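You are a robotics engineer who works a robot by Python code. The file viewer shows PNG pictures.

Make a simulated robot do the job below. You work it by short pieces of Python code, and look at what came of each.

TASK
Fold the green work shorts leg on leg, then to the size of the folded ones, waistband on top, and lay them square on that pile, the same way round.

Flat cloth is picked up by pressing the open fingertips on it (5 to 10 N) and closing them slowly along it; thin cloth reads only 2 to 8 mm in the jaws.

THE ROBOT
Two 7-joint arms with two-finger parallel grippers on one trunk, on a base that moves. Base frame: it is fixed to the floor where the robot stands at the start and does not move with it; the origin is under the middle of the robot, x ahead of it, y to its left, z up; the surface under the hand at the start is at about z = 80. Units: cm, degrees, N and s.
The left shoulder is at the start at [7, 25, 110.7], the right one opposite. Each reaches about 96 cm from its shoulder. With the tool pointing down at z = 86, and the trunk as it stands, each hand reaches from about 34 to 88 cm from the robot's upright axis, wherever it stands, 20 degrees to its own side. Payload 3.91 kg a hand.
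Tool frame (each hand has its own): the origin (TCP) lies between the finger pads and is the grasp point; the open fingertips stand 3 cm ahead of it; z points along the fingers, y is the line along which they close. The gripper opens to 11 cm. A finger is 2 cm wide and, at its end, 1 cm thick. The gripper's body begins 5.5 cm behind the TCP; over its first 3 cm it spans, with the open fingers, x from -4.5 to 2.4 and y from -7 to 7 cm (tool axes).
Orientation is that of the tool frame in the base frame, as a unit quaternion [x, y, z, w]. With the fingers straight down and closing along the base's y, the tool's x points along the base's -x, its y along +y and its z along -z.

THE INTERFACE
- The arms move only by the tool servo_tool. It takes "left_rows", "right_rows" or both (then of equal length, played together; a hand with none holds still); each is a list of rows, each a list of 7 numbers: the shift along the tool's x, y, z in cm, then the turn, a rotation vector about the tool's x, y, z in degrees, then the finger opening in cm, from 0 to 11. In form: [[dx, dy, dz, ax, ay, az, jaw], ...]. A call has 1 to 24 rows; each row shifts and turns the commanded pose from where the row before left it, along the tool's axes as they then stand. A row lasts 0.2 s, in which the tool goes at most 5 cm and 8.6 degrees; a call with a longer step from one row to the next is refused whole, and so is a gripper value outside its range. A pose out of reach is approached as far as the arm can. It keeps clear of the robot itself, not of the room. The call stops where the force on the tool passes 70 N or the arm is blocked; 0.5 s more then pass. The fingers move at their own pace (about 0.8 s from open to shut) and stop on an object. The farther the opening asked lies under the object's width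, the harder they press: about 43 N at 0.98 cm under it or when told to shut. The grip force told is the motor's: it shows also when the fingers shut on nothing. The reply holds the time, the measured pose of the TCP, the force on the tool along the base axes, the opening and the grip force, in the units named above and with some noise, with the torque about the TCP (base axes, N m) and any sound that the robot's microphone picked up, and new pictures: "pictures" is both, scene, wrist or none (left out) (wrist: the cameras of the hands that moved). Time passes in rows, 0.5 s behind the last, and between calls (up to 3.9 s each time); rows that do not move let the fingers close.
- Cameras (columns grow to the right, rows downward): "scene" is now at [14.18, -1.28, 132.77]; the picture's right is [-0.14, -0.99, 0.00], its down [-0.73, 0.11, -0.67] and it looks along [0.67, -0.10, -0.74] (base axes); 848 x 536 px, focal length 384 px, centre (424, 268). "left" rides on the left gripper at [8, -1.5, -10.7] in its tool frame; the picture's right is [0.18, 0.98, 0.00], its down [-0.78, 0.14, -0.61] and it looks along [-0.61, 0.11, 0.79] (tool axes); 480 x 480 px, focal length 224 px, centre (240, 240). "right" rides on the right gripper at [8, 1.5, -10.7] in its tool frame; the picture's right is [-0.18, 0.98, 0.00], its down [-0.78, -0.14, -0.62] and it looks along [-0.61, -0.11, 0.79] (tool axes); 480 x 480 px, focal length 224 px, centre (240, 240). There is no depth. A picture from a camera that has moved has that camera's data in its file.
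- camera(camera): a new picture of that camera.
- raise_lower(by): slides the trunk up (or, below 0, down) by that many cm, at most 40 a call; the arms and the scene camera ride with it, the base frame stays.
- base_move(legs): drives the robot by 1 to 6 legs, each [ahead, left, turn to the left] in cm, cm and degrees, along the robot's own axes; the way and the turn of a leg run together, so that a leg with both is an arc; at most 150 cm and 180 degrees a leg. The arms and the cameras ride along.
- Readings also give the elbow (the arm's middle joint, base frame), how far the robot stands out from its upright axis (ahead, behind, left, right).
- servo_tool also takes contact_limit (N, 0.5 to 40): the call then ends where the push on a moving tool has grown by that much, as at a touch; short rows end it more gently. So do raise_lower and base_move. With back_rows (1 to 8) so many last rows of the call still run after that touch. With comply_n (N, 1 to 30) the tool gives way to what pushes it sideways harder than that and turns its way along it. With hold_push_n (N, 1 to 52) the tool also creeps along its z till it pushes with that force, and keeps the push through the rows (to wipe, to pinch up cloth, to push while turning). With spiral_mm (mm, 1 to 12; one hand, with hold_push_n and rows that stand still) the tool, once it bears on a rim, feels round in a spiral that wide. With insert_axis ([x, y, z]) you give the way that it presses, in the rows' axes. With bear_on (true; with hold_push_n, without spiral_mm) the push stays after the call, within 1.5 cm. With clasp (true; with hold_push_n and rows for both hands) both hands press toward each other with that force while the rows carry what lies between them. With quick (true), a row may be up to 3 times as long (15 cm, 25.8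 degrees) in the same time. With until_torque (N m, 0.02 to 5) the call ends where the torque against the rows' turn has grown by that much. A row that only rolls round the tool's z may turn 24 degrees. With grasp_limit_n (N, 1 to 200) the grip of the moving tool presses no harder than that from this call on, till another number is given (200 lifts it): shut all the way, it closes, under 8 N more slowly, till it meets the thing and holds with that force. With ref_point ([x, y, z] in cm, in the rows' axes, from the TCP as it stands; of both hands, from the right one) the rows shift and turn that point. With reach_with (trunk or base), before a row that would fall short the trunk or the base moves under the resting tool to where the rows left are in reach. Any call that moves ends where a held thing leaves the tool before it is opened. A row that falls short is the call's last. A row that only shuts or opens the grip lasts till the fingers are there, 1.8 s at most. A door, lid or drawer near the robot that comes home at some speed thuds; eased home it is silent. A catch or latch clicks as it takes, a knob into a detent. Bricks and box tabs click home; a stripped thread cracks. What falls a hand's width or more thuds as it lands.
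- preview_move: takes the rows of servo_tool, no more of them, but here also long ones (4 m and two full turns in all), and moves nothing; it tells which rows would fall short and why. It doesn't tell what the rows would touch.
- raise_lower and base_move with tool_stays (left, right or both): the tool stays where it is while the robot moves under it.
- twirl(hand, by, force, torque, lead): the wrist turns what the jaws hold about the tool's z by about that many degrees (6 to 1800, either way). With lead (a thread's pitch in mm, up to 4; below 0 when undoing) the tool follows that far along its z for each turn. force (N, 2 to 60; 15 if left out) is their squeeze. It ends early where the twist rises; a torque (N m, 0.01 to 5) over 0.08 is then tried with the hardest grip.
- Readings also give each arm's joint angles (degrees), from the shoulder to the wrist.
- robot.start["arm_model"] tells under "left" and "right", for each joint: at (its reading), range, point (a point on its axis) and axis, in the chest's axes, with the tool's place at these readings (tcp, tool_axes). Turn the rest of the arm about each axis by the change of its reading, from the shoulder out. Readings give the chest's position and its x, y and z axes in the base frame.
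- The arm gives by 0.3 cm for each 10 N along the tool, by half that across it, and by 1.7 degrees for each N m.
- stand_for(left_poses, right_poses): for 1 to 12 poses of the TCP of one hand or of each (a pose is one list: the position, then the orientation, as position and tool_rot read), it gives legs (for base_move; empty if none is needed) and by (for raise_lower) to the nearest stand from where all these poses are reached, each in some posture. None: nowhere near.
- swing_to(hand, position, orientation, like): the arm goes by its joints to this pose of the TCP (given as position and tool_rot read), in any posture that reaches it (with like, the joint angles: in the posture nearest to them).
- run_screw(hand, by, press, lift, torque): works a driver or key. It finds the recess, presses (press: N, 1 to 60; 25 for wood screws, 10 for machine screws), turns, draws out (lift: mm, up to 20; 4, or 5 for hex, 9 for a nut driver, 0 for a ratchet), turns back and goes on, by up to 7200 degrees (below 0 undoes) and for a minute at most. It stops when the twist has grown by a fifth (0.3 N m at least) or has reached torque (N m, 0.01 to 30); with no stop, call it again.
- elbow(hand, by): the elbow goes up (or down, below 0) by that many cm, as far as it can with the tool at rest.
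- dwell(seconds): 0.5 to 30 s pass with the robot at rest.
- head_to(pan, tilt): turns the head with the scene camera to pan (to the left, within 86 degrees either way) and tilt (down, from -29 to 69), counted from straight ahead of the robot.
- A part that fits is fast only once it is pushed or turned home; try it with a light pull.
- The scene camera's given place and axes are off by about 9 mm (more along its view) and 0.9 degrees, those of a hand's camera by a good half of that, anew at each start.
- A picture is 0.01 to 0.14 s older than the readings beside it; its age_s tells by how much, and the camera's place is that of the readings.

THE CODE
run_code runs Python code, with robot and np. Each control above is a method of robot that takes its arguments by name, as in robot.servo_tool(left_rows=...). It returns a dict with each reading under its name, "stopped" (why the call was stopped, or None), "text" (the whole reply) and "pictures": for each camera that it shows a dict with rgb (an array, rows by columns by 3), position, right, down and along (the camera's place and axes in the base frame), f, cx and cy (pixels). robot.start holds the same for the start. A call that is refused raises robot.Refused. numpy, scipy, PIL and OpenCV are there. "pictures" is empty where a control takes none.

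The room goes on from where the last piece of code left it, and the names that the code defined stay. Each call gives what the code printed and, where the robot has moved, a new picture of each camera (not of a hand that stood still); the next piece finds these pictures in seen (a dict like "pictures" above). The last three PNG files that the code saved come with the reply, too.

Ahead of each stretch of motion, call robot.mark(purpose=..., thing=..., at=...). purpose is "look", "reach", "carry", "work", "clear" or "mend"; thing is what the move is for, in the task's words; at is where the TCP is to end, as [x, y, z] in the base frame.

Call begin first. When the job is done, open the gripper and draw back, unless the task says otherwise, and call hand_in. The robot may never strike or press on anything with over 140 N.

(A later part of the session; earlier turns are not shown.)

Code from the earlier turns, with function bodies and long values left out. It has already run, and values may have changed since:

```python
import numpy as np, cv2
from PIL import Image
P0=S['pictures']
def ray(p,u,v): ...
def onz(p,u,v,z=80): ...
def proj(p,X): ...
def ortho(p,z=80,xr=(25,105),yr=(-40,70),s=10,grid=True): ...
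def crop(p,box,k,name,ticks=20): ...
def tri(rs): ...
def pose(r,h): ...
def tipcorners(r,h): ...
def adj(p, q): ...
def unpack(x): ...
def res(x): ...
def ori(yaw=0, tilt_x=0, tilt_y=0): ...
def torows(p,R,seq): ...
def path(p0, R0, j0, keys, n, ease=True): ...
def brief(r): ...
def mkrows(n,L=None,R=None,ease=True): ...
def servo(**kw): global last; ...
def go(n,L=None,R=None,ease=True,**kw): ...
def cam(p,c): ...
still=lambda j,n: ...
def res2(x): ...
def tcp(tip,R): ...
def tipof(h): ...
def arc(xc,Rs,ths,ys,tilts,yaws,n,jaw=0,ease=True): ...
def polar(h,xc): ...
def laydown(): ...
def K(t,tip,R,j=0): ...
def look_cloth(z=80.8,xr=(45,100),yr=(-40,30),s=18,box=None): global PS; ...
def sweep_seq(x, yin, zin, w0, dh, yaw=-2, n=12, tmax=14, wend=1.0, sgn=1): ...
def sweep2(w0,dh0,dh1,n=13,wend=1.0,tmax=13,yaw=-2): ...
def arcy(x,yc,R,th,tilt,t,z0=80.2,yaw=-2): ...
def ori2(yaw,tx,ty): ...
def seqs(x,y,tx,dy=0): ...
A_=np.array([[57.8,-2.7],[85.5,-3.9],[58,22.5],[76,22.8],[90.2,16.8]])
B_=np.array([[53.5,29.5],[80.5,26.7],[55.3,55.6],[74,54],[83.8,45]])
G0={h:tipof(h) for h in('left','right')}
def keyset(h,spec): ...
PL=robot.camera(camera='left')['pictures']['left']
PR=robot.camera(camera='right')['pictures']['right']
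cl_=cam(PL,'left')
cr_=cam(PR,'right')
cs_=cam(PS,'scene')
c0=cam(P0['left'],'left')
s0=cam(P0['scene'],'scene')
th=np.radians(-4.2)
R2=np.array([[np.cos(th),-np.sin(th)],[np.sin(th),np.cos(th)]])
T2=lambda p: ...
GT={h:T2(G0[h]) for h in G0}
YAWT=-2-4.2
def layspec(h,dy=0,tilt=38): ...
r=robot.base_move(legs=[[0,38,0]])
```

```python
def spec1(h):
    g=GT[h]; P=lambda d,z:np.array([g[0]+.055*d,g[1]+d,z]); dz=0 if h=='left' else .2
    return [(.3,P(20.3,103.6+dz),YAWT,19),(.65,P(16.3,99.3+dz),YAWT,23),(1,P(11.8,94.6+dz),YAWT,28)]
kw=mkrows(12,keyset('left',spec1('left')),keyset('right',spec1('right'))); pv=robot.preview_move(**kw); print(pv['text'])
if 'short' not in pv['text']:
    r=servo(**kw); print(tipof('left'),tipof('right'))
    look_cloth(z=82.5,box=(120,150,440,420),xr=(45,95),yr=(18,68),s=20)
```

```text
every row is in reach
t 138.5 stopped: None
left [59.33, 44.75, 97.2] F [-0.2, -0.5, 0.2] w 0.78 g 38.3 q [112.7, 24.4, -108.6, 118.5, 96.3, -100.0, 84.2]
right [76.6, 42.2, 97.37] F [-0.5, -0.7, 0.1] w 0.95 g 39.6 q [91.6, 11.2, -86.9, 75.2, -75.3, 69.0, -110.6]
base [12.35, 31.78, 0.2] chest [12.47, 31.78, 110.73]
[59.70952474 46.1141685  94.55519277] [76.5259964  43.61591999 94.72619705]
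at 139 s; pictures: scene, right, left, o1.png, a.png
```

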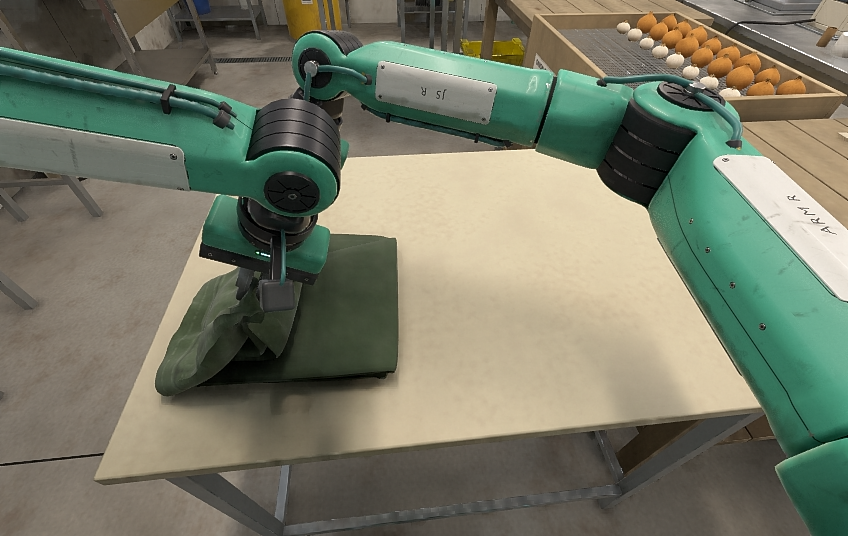

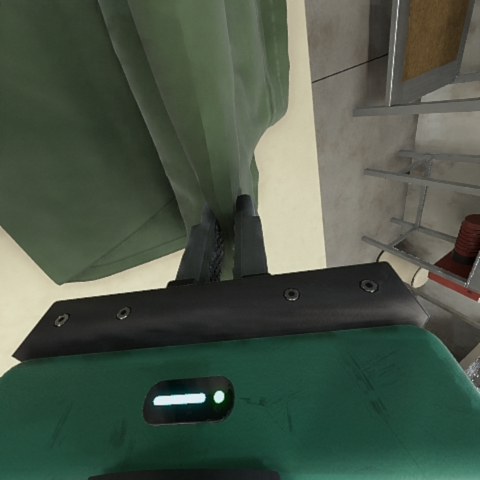

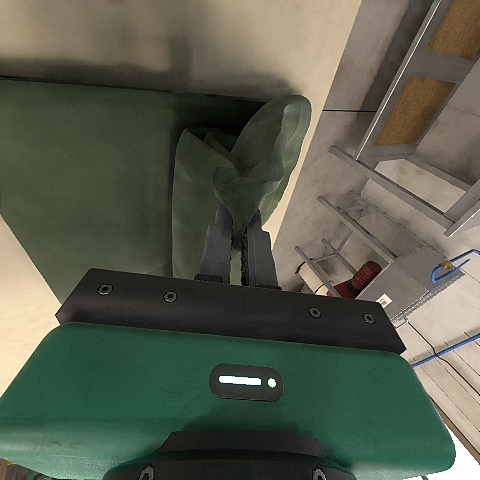

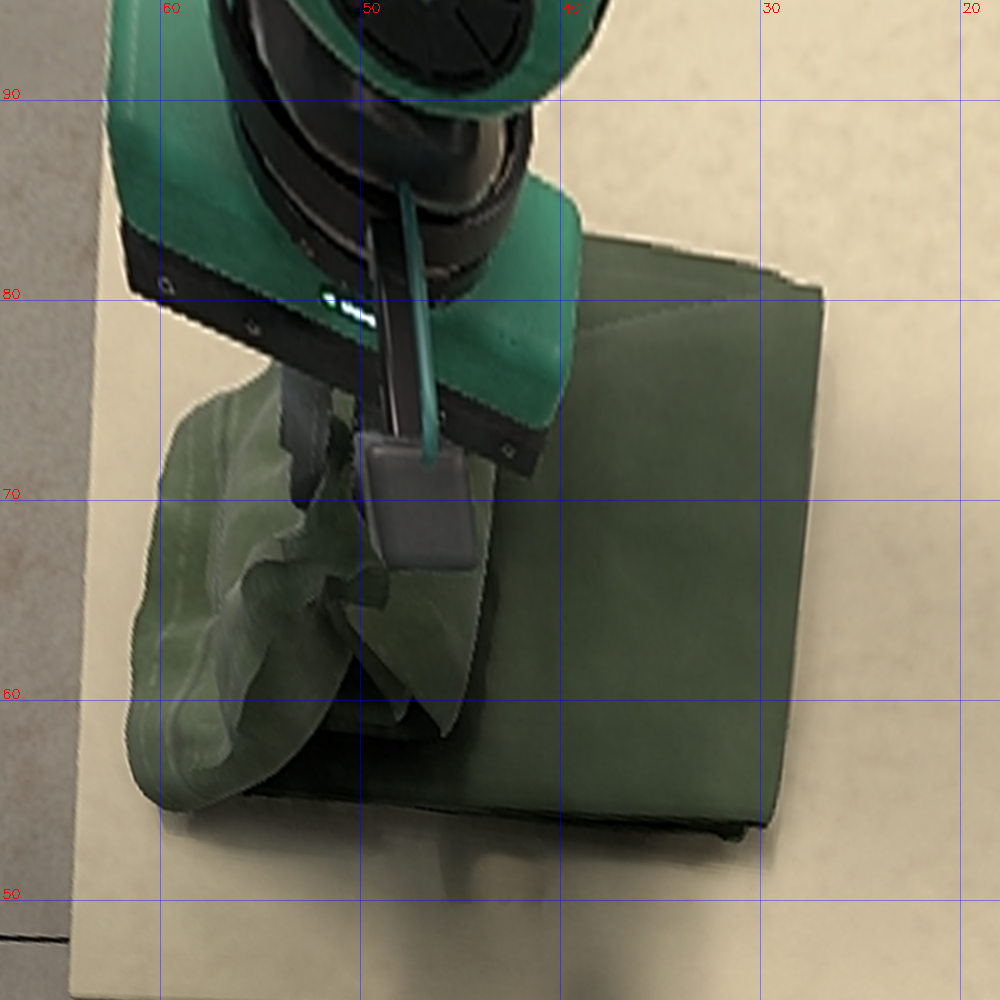

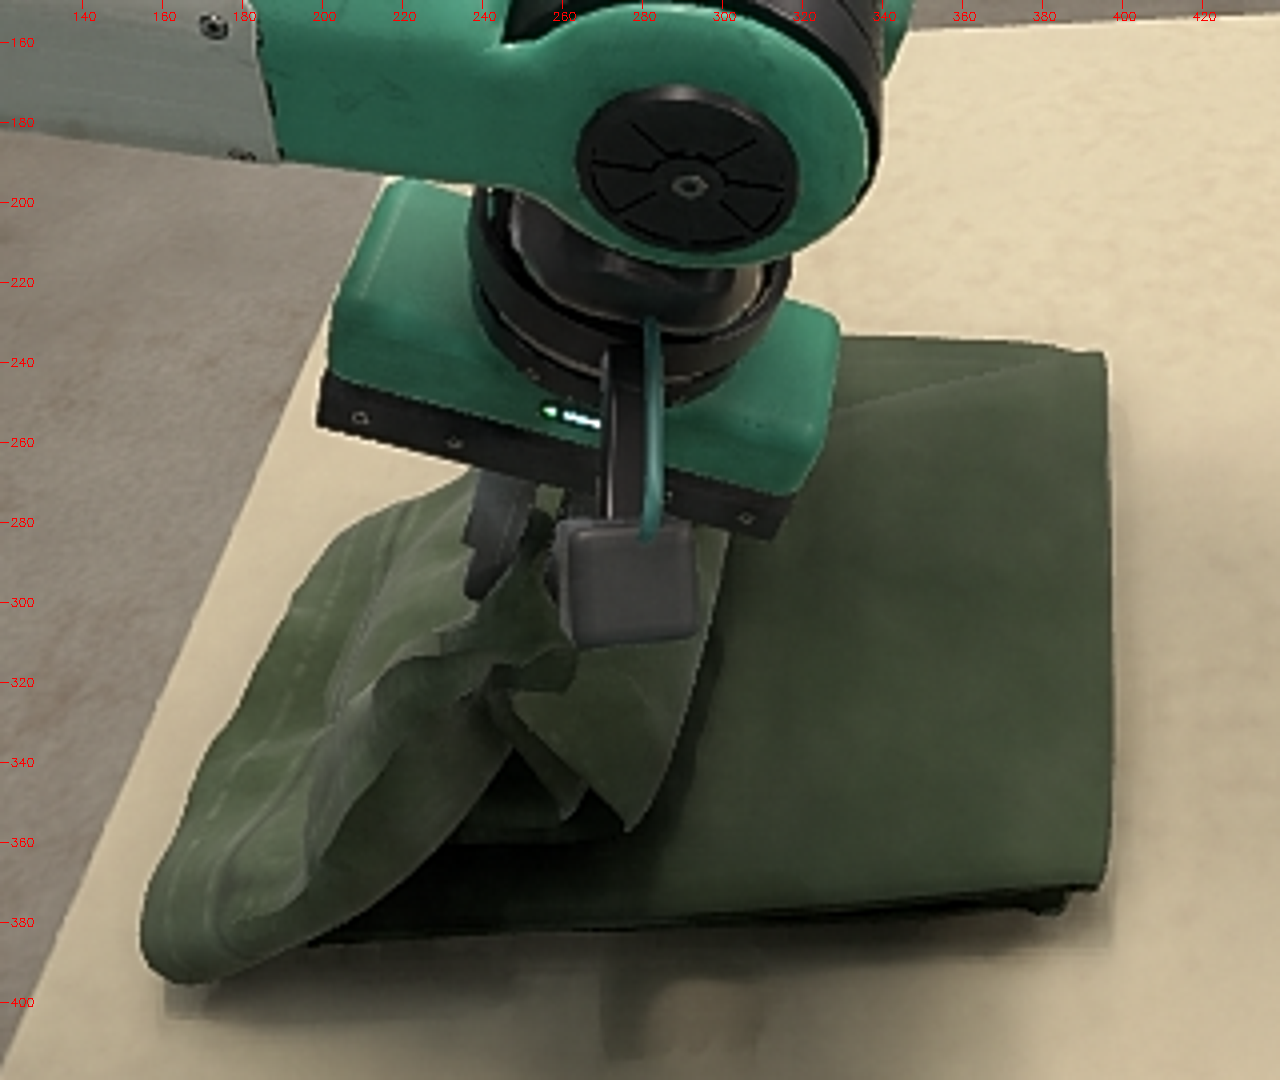

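```python
def spec2(h):
    g=GT[h]; P=lambda d,z:np.array([g[0]+.055*d,g[1]+d,z]); dz=0 if h=='left' else .3
    return [(.5,P(6.8,89+dz),YAWT,35),(1,P(2,84.4+dz),YAWT,42)]
kw=mkrows(12,keyset('left',spec2('left')),keyset('right',spec2('right'))); pv=robot.preview_move(**kw); print(pv['text'])
if 'short' not in pv['text']:
    r=servo(**kw); print(tipof('left'),tipof('right'))
    look_cloth(z=83.5,box=(140,190,440,420),xr=(45,95),yr=(18,68),s=20)
```

```text
every row is in reach
t 141.3 stopped: None
left [58.69, 34.23, 86.58] F [1.9, -0.4, 2.3] w 0.78 g 38.0 q [104.3, -2.0, -119.0, 102.1, 96.5, -101.3, 94.3]
right [76.12, 31.61, 86.98] F [-2.8, -1.2, 2.3] w 0.95 g 39.1 q [76.7, 29.3, -84.3, 87.0, -75.2, 53.8, -123.9]
base [12.35, 31.78, 0.2] chest [12.45, 31.6, 110.71]
[59.10727525 36.21779427 84.37216049] [76.14019477 33.6329686  84.76478213]
at 142 s; pictures: scene, right, left, o1.png, a.png
```

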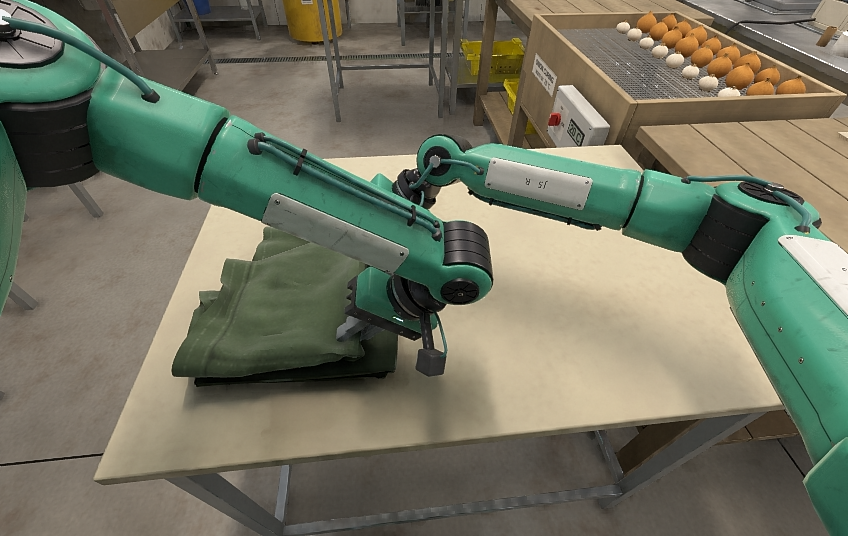

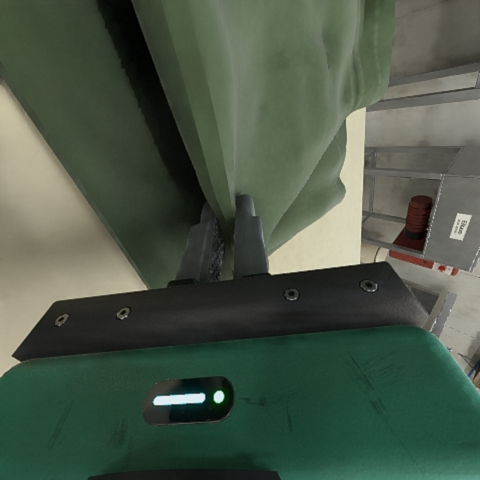

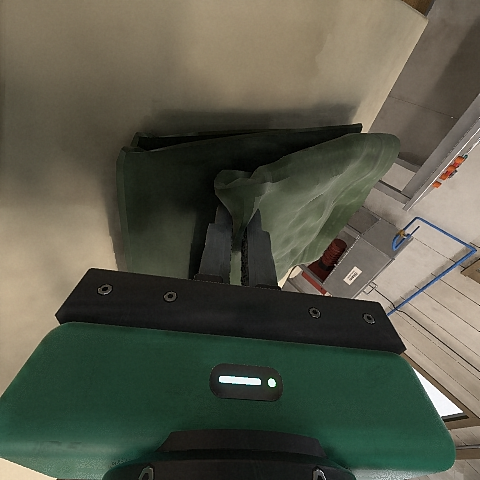

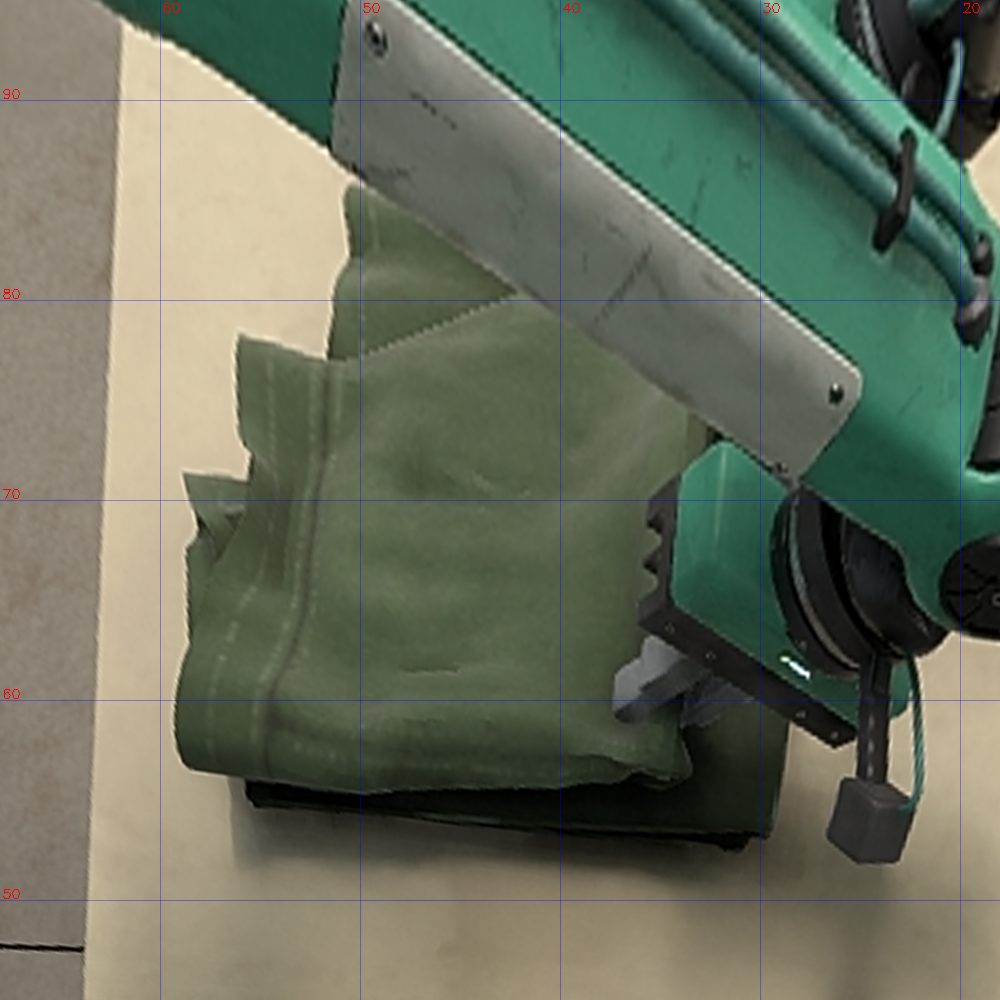

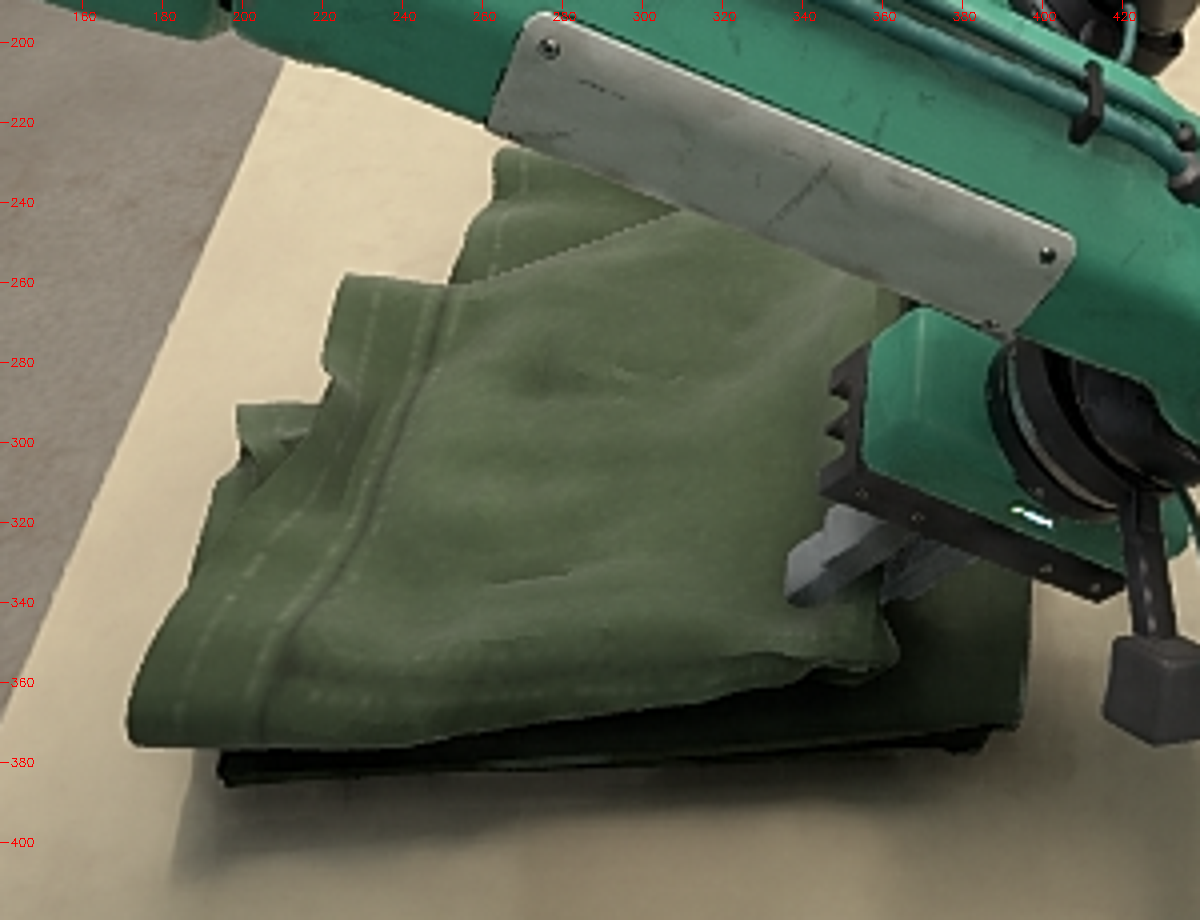

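```python
robot.mark(purpose='carry',thing='folded green work shorts onto the pile',at=[57.6,31.1,86])
L=keyset('left',[(1,(58.1,33.2,83.8),YAWT,42)]);R=keyset('right',[(1,(75.0,30.7,84.15),YAWT,42)])
kw=mkrows(6,L,R); pv=robot.preview_move(**kw); print(pv['text'])
if 'short' not in pv['text']:
    r=servo(**kw,contact_limit=8); print(tipof('left'),tipof('right'))
    look_cloth(z=84,box=(140,190,440,420),xr=(45,95),yr=(18,68),s=20)
    PL=robot.camera(camera='left')['pictures']['left'];crop(PL,(90,90,420,290),4,'b.png')
```

```text
every row is in reach
t 143.4 stopped: None
left [57.64, 31.3, 86.08] F [1.0, 1.5, 2.4] w 0.78 g 37.9 q [102.8, -5.9, -117.7, 98.9, 97.9, -102.4, 95.1]
right [74.98, 28.71, 86.3] F [-1.1, -0.2, 1.5] w 0.95 g 39.3 q [75.5, 33.5, -84.0, 90.4, -75.2, 53.8, -125.0]
base [12.35, 31.78, 0.2] chest [12.46, 31.65, 110.7]
[58.04141077 33.29224434 83.87323044] [75.00019477 30.7329686  84.08478213]
at 144 s; pictures: scene, right, left, o1.png, a.png, b.png
```

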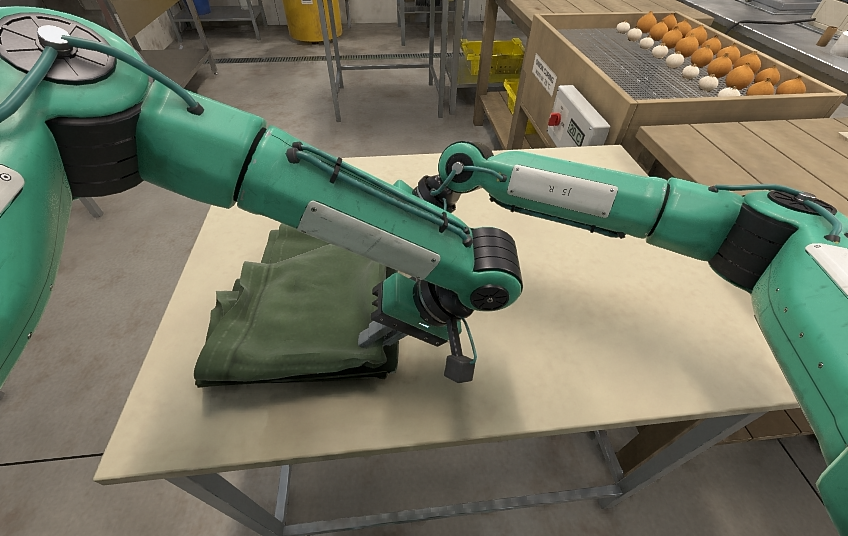

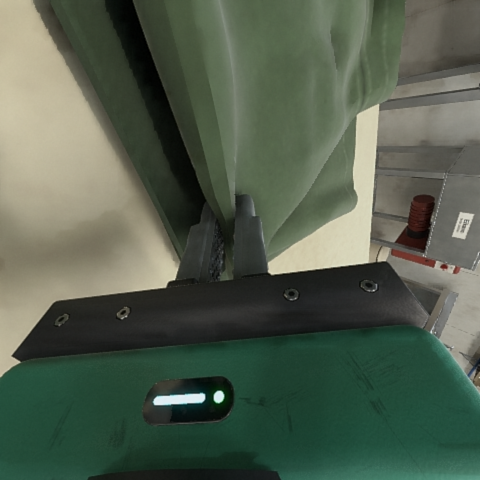

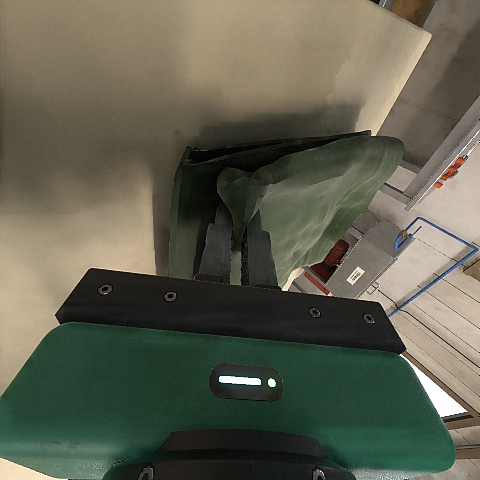

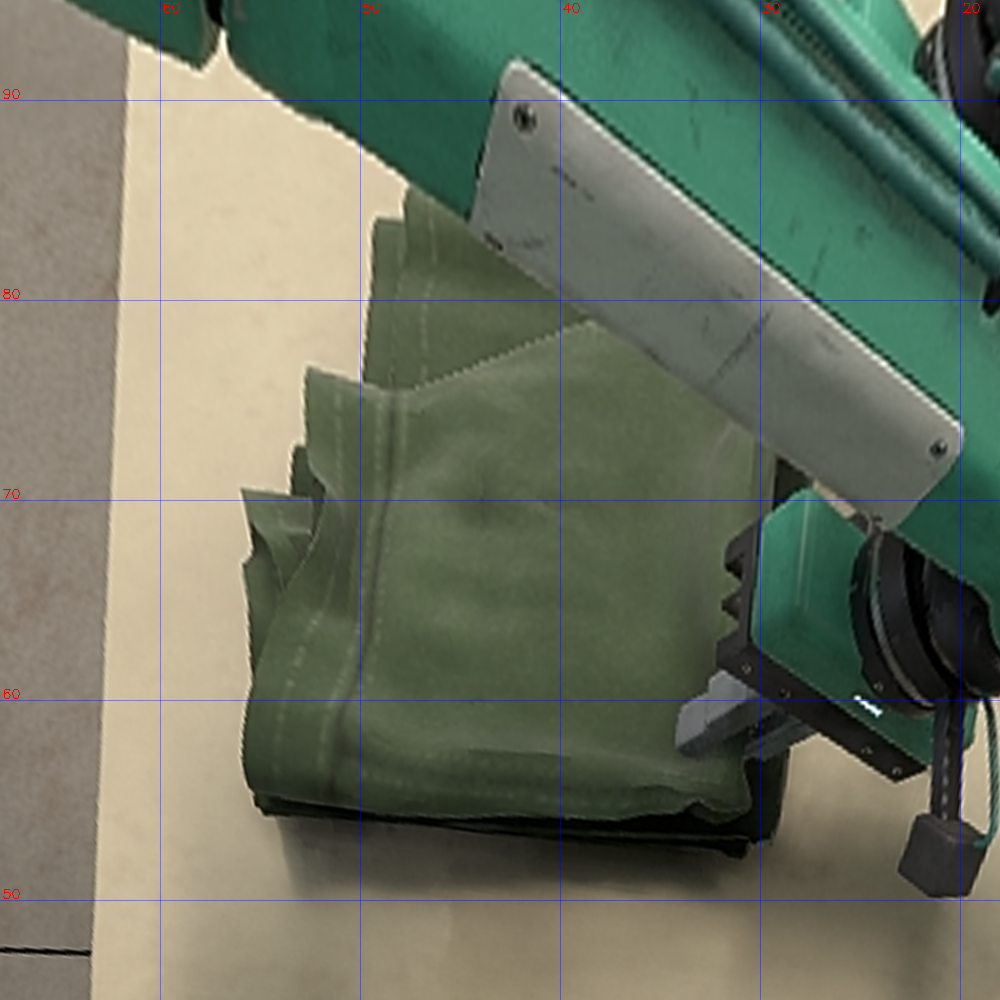

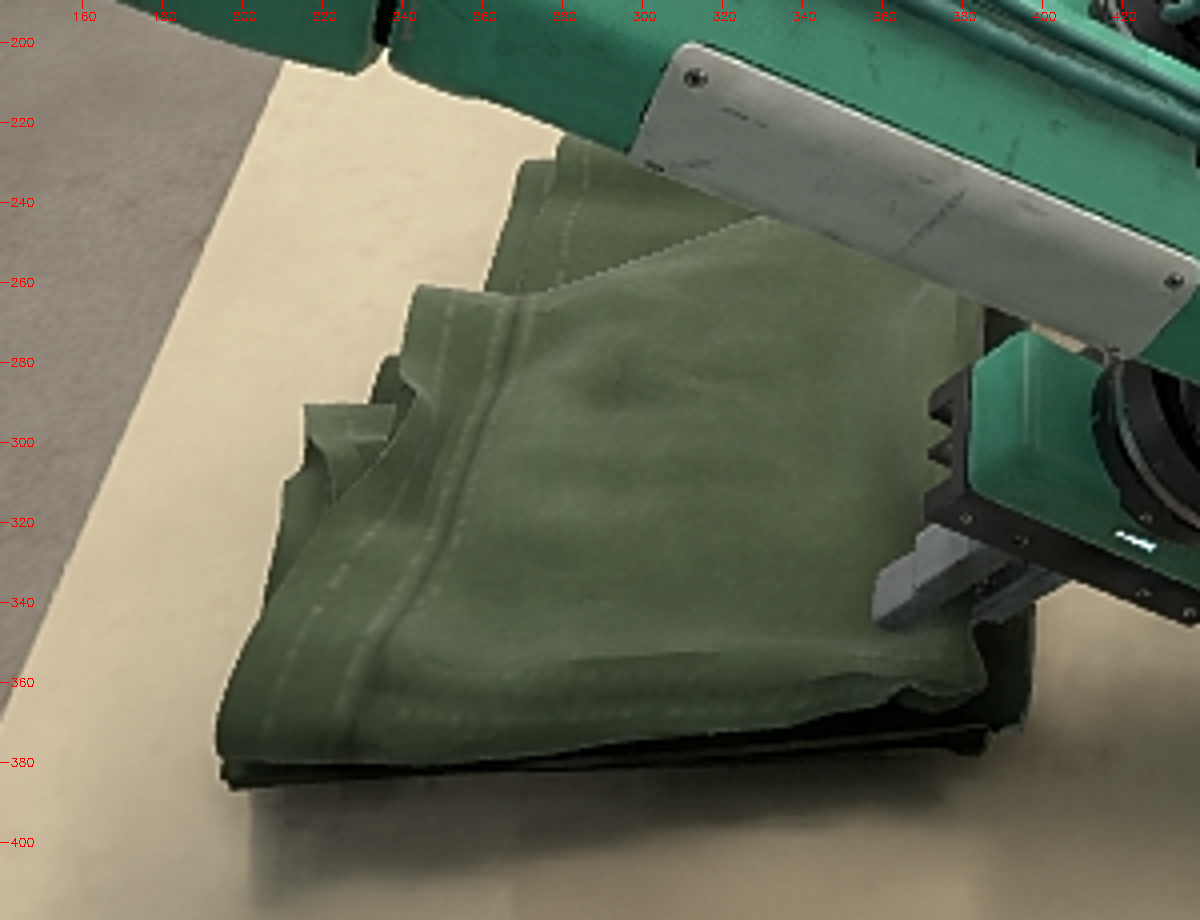

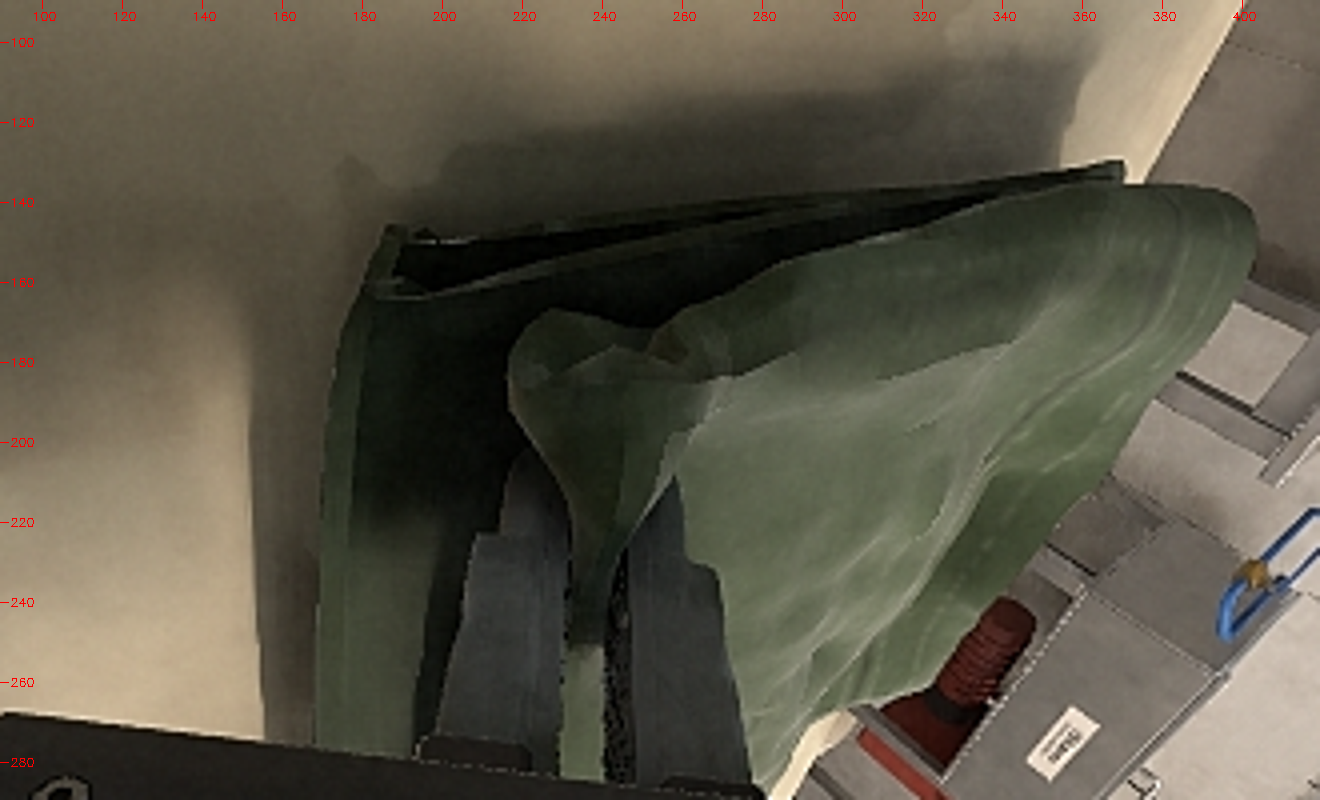

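```python
robot.mark(purpose='clear',thing='folded green work shorts',at=[52,26,104])
ks={}
for h in('left','right'):
    g=tipof(h); v=5 if h=='left' else -5
    ks[h]=[K(.3,g+[0,-1.0,1.15],ori2(YAWT,v,42),3.8),K(.65,g+[-.3,-5.5,1.6],ori2(YAWT,v,40),4.2),K(1,g+[-.6,-9.5,6],ori2(YAWT,v,30),6)]
kw=mkrows(13,ks['left'],ks['right'],ease=False); pv=robot.preview_move(**kw); print(pv['text'])
if 'short' not in pv['text']:
    r=servo(**kw); print(tipof('left'),tipof('right'))
    look_cloth(z=84,box=(140,190,440,420),xr=(45,95),yr=(18,68),s=20)
```

```text
every row is in reach
t 147.3 stopped: None
left [57.03, 22.49, 92.44] F [0.0, -0.4, 0.7] w 6.05 g 0.0 q [105.7, -8.9, -106.3, 93.6, 101.3, -100.5, 93.1]
right [74.53, 19.8, 92.66] F [-0.4, -0.9, 1.1] w 5.95 g 0.1 q [85.2, 40.7, -85.0, 93.7, -73.6, 68.9, -123.4]
base [12.35, 31.78, 0.2] chest [12.46, 31.59, 110.62]
[57.41594609 23.92961781 89.83643587] [74.46951637 21.31803108 90.07312479]
at 147 s; pictures: scene, right, left, o1.png, a.png
```

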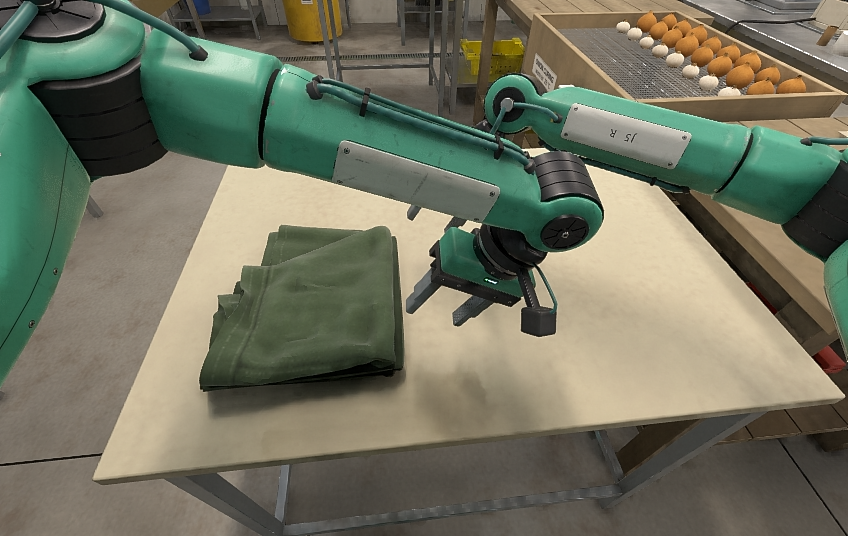

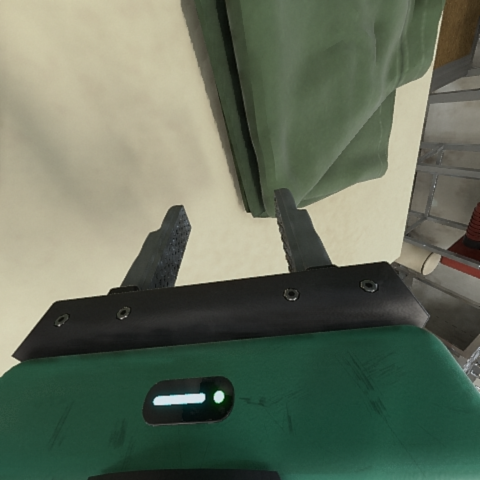

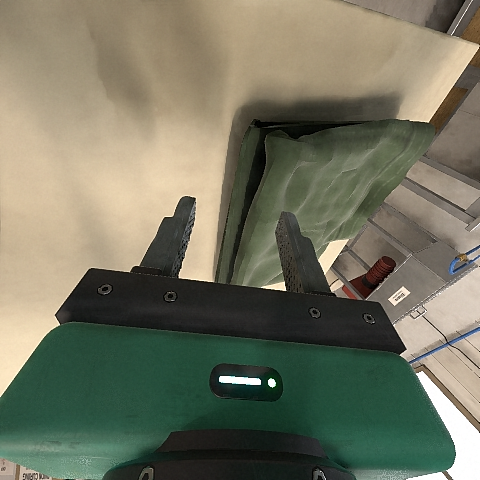

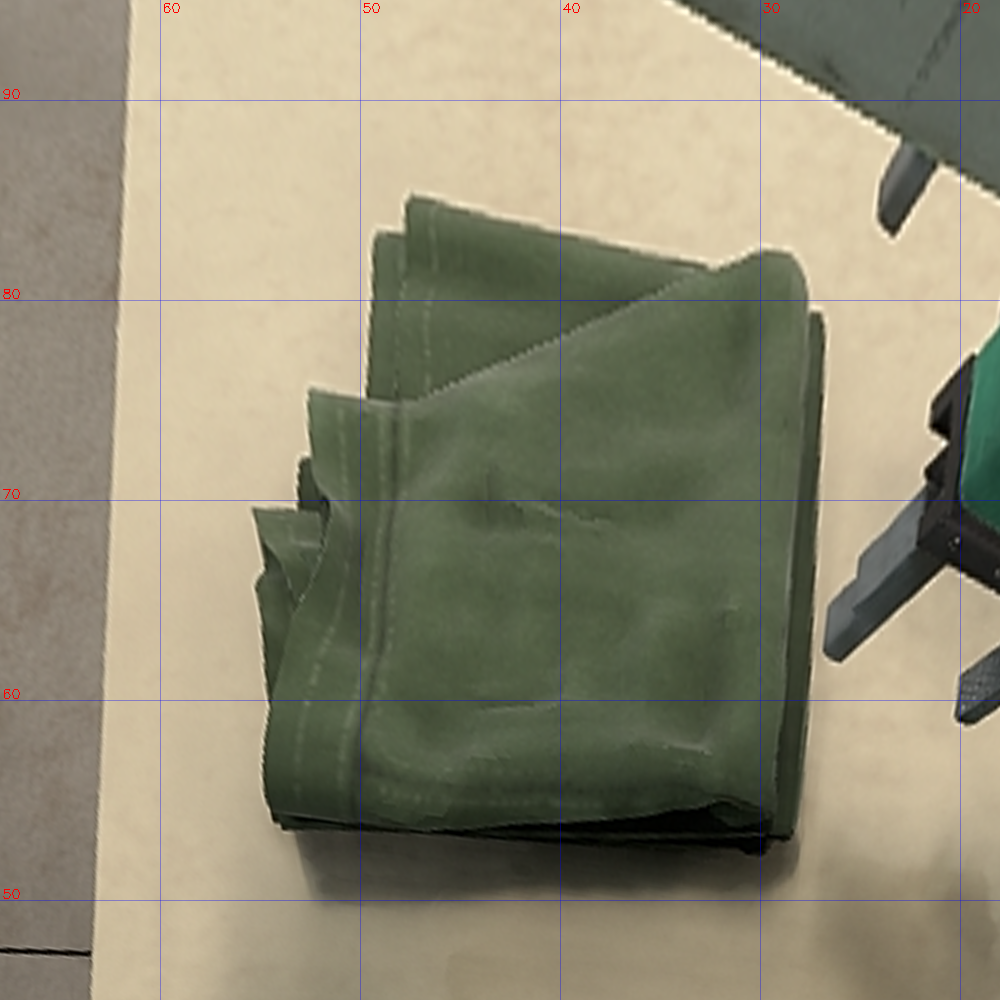

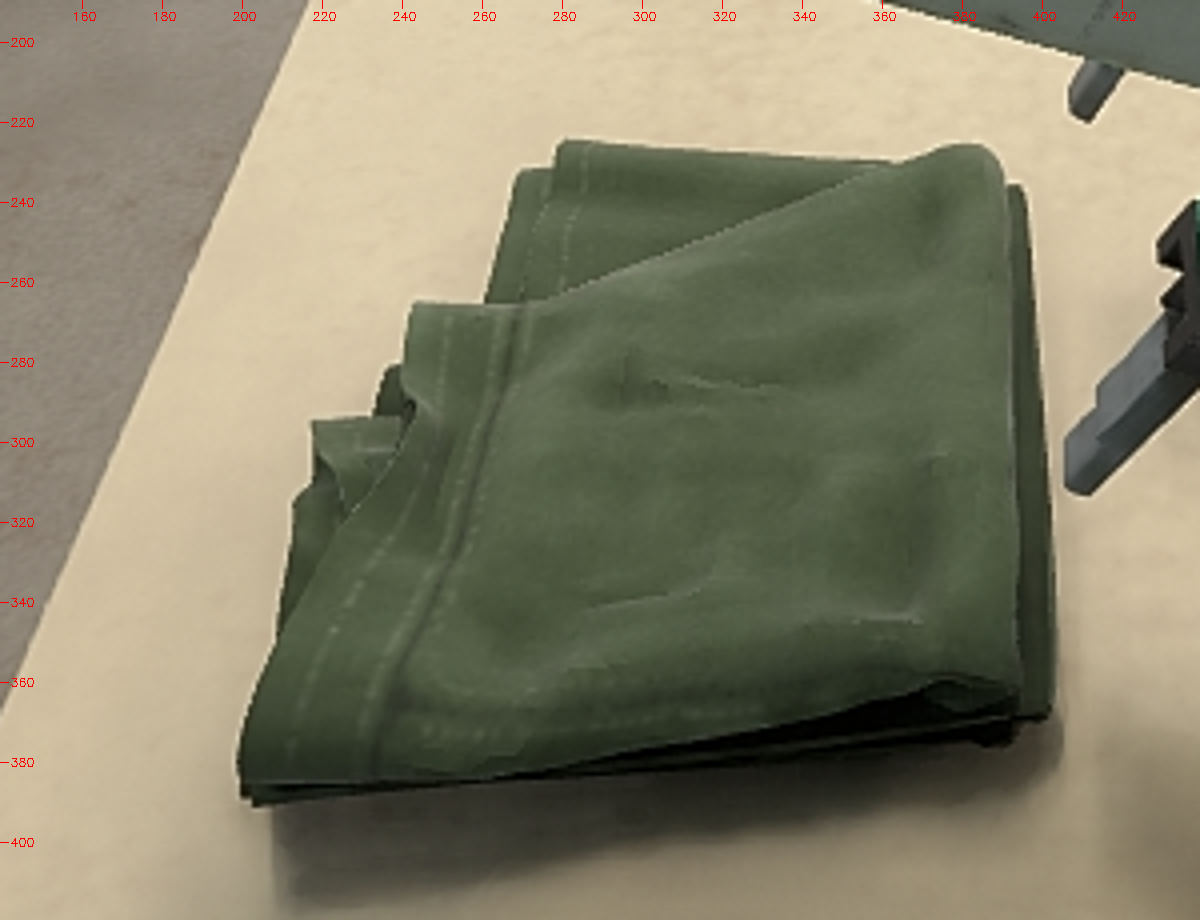

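```python
PL=robot.camera(camera='left')['pictures']['left'];PR=robot.camera(camera='right')['pictures']['right']
crop(PL,(200,90,450,290),6,'a.png');crop(PR,(190,0,460,240),5,'b.png');crop(PS,(180,210,420,400),6,'c.png')
```

```text
at 147 s; pictures: a.png, b.png, c.png
```

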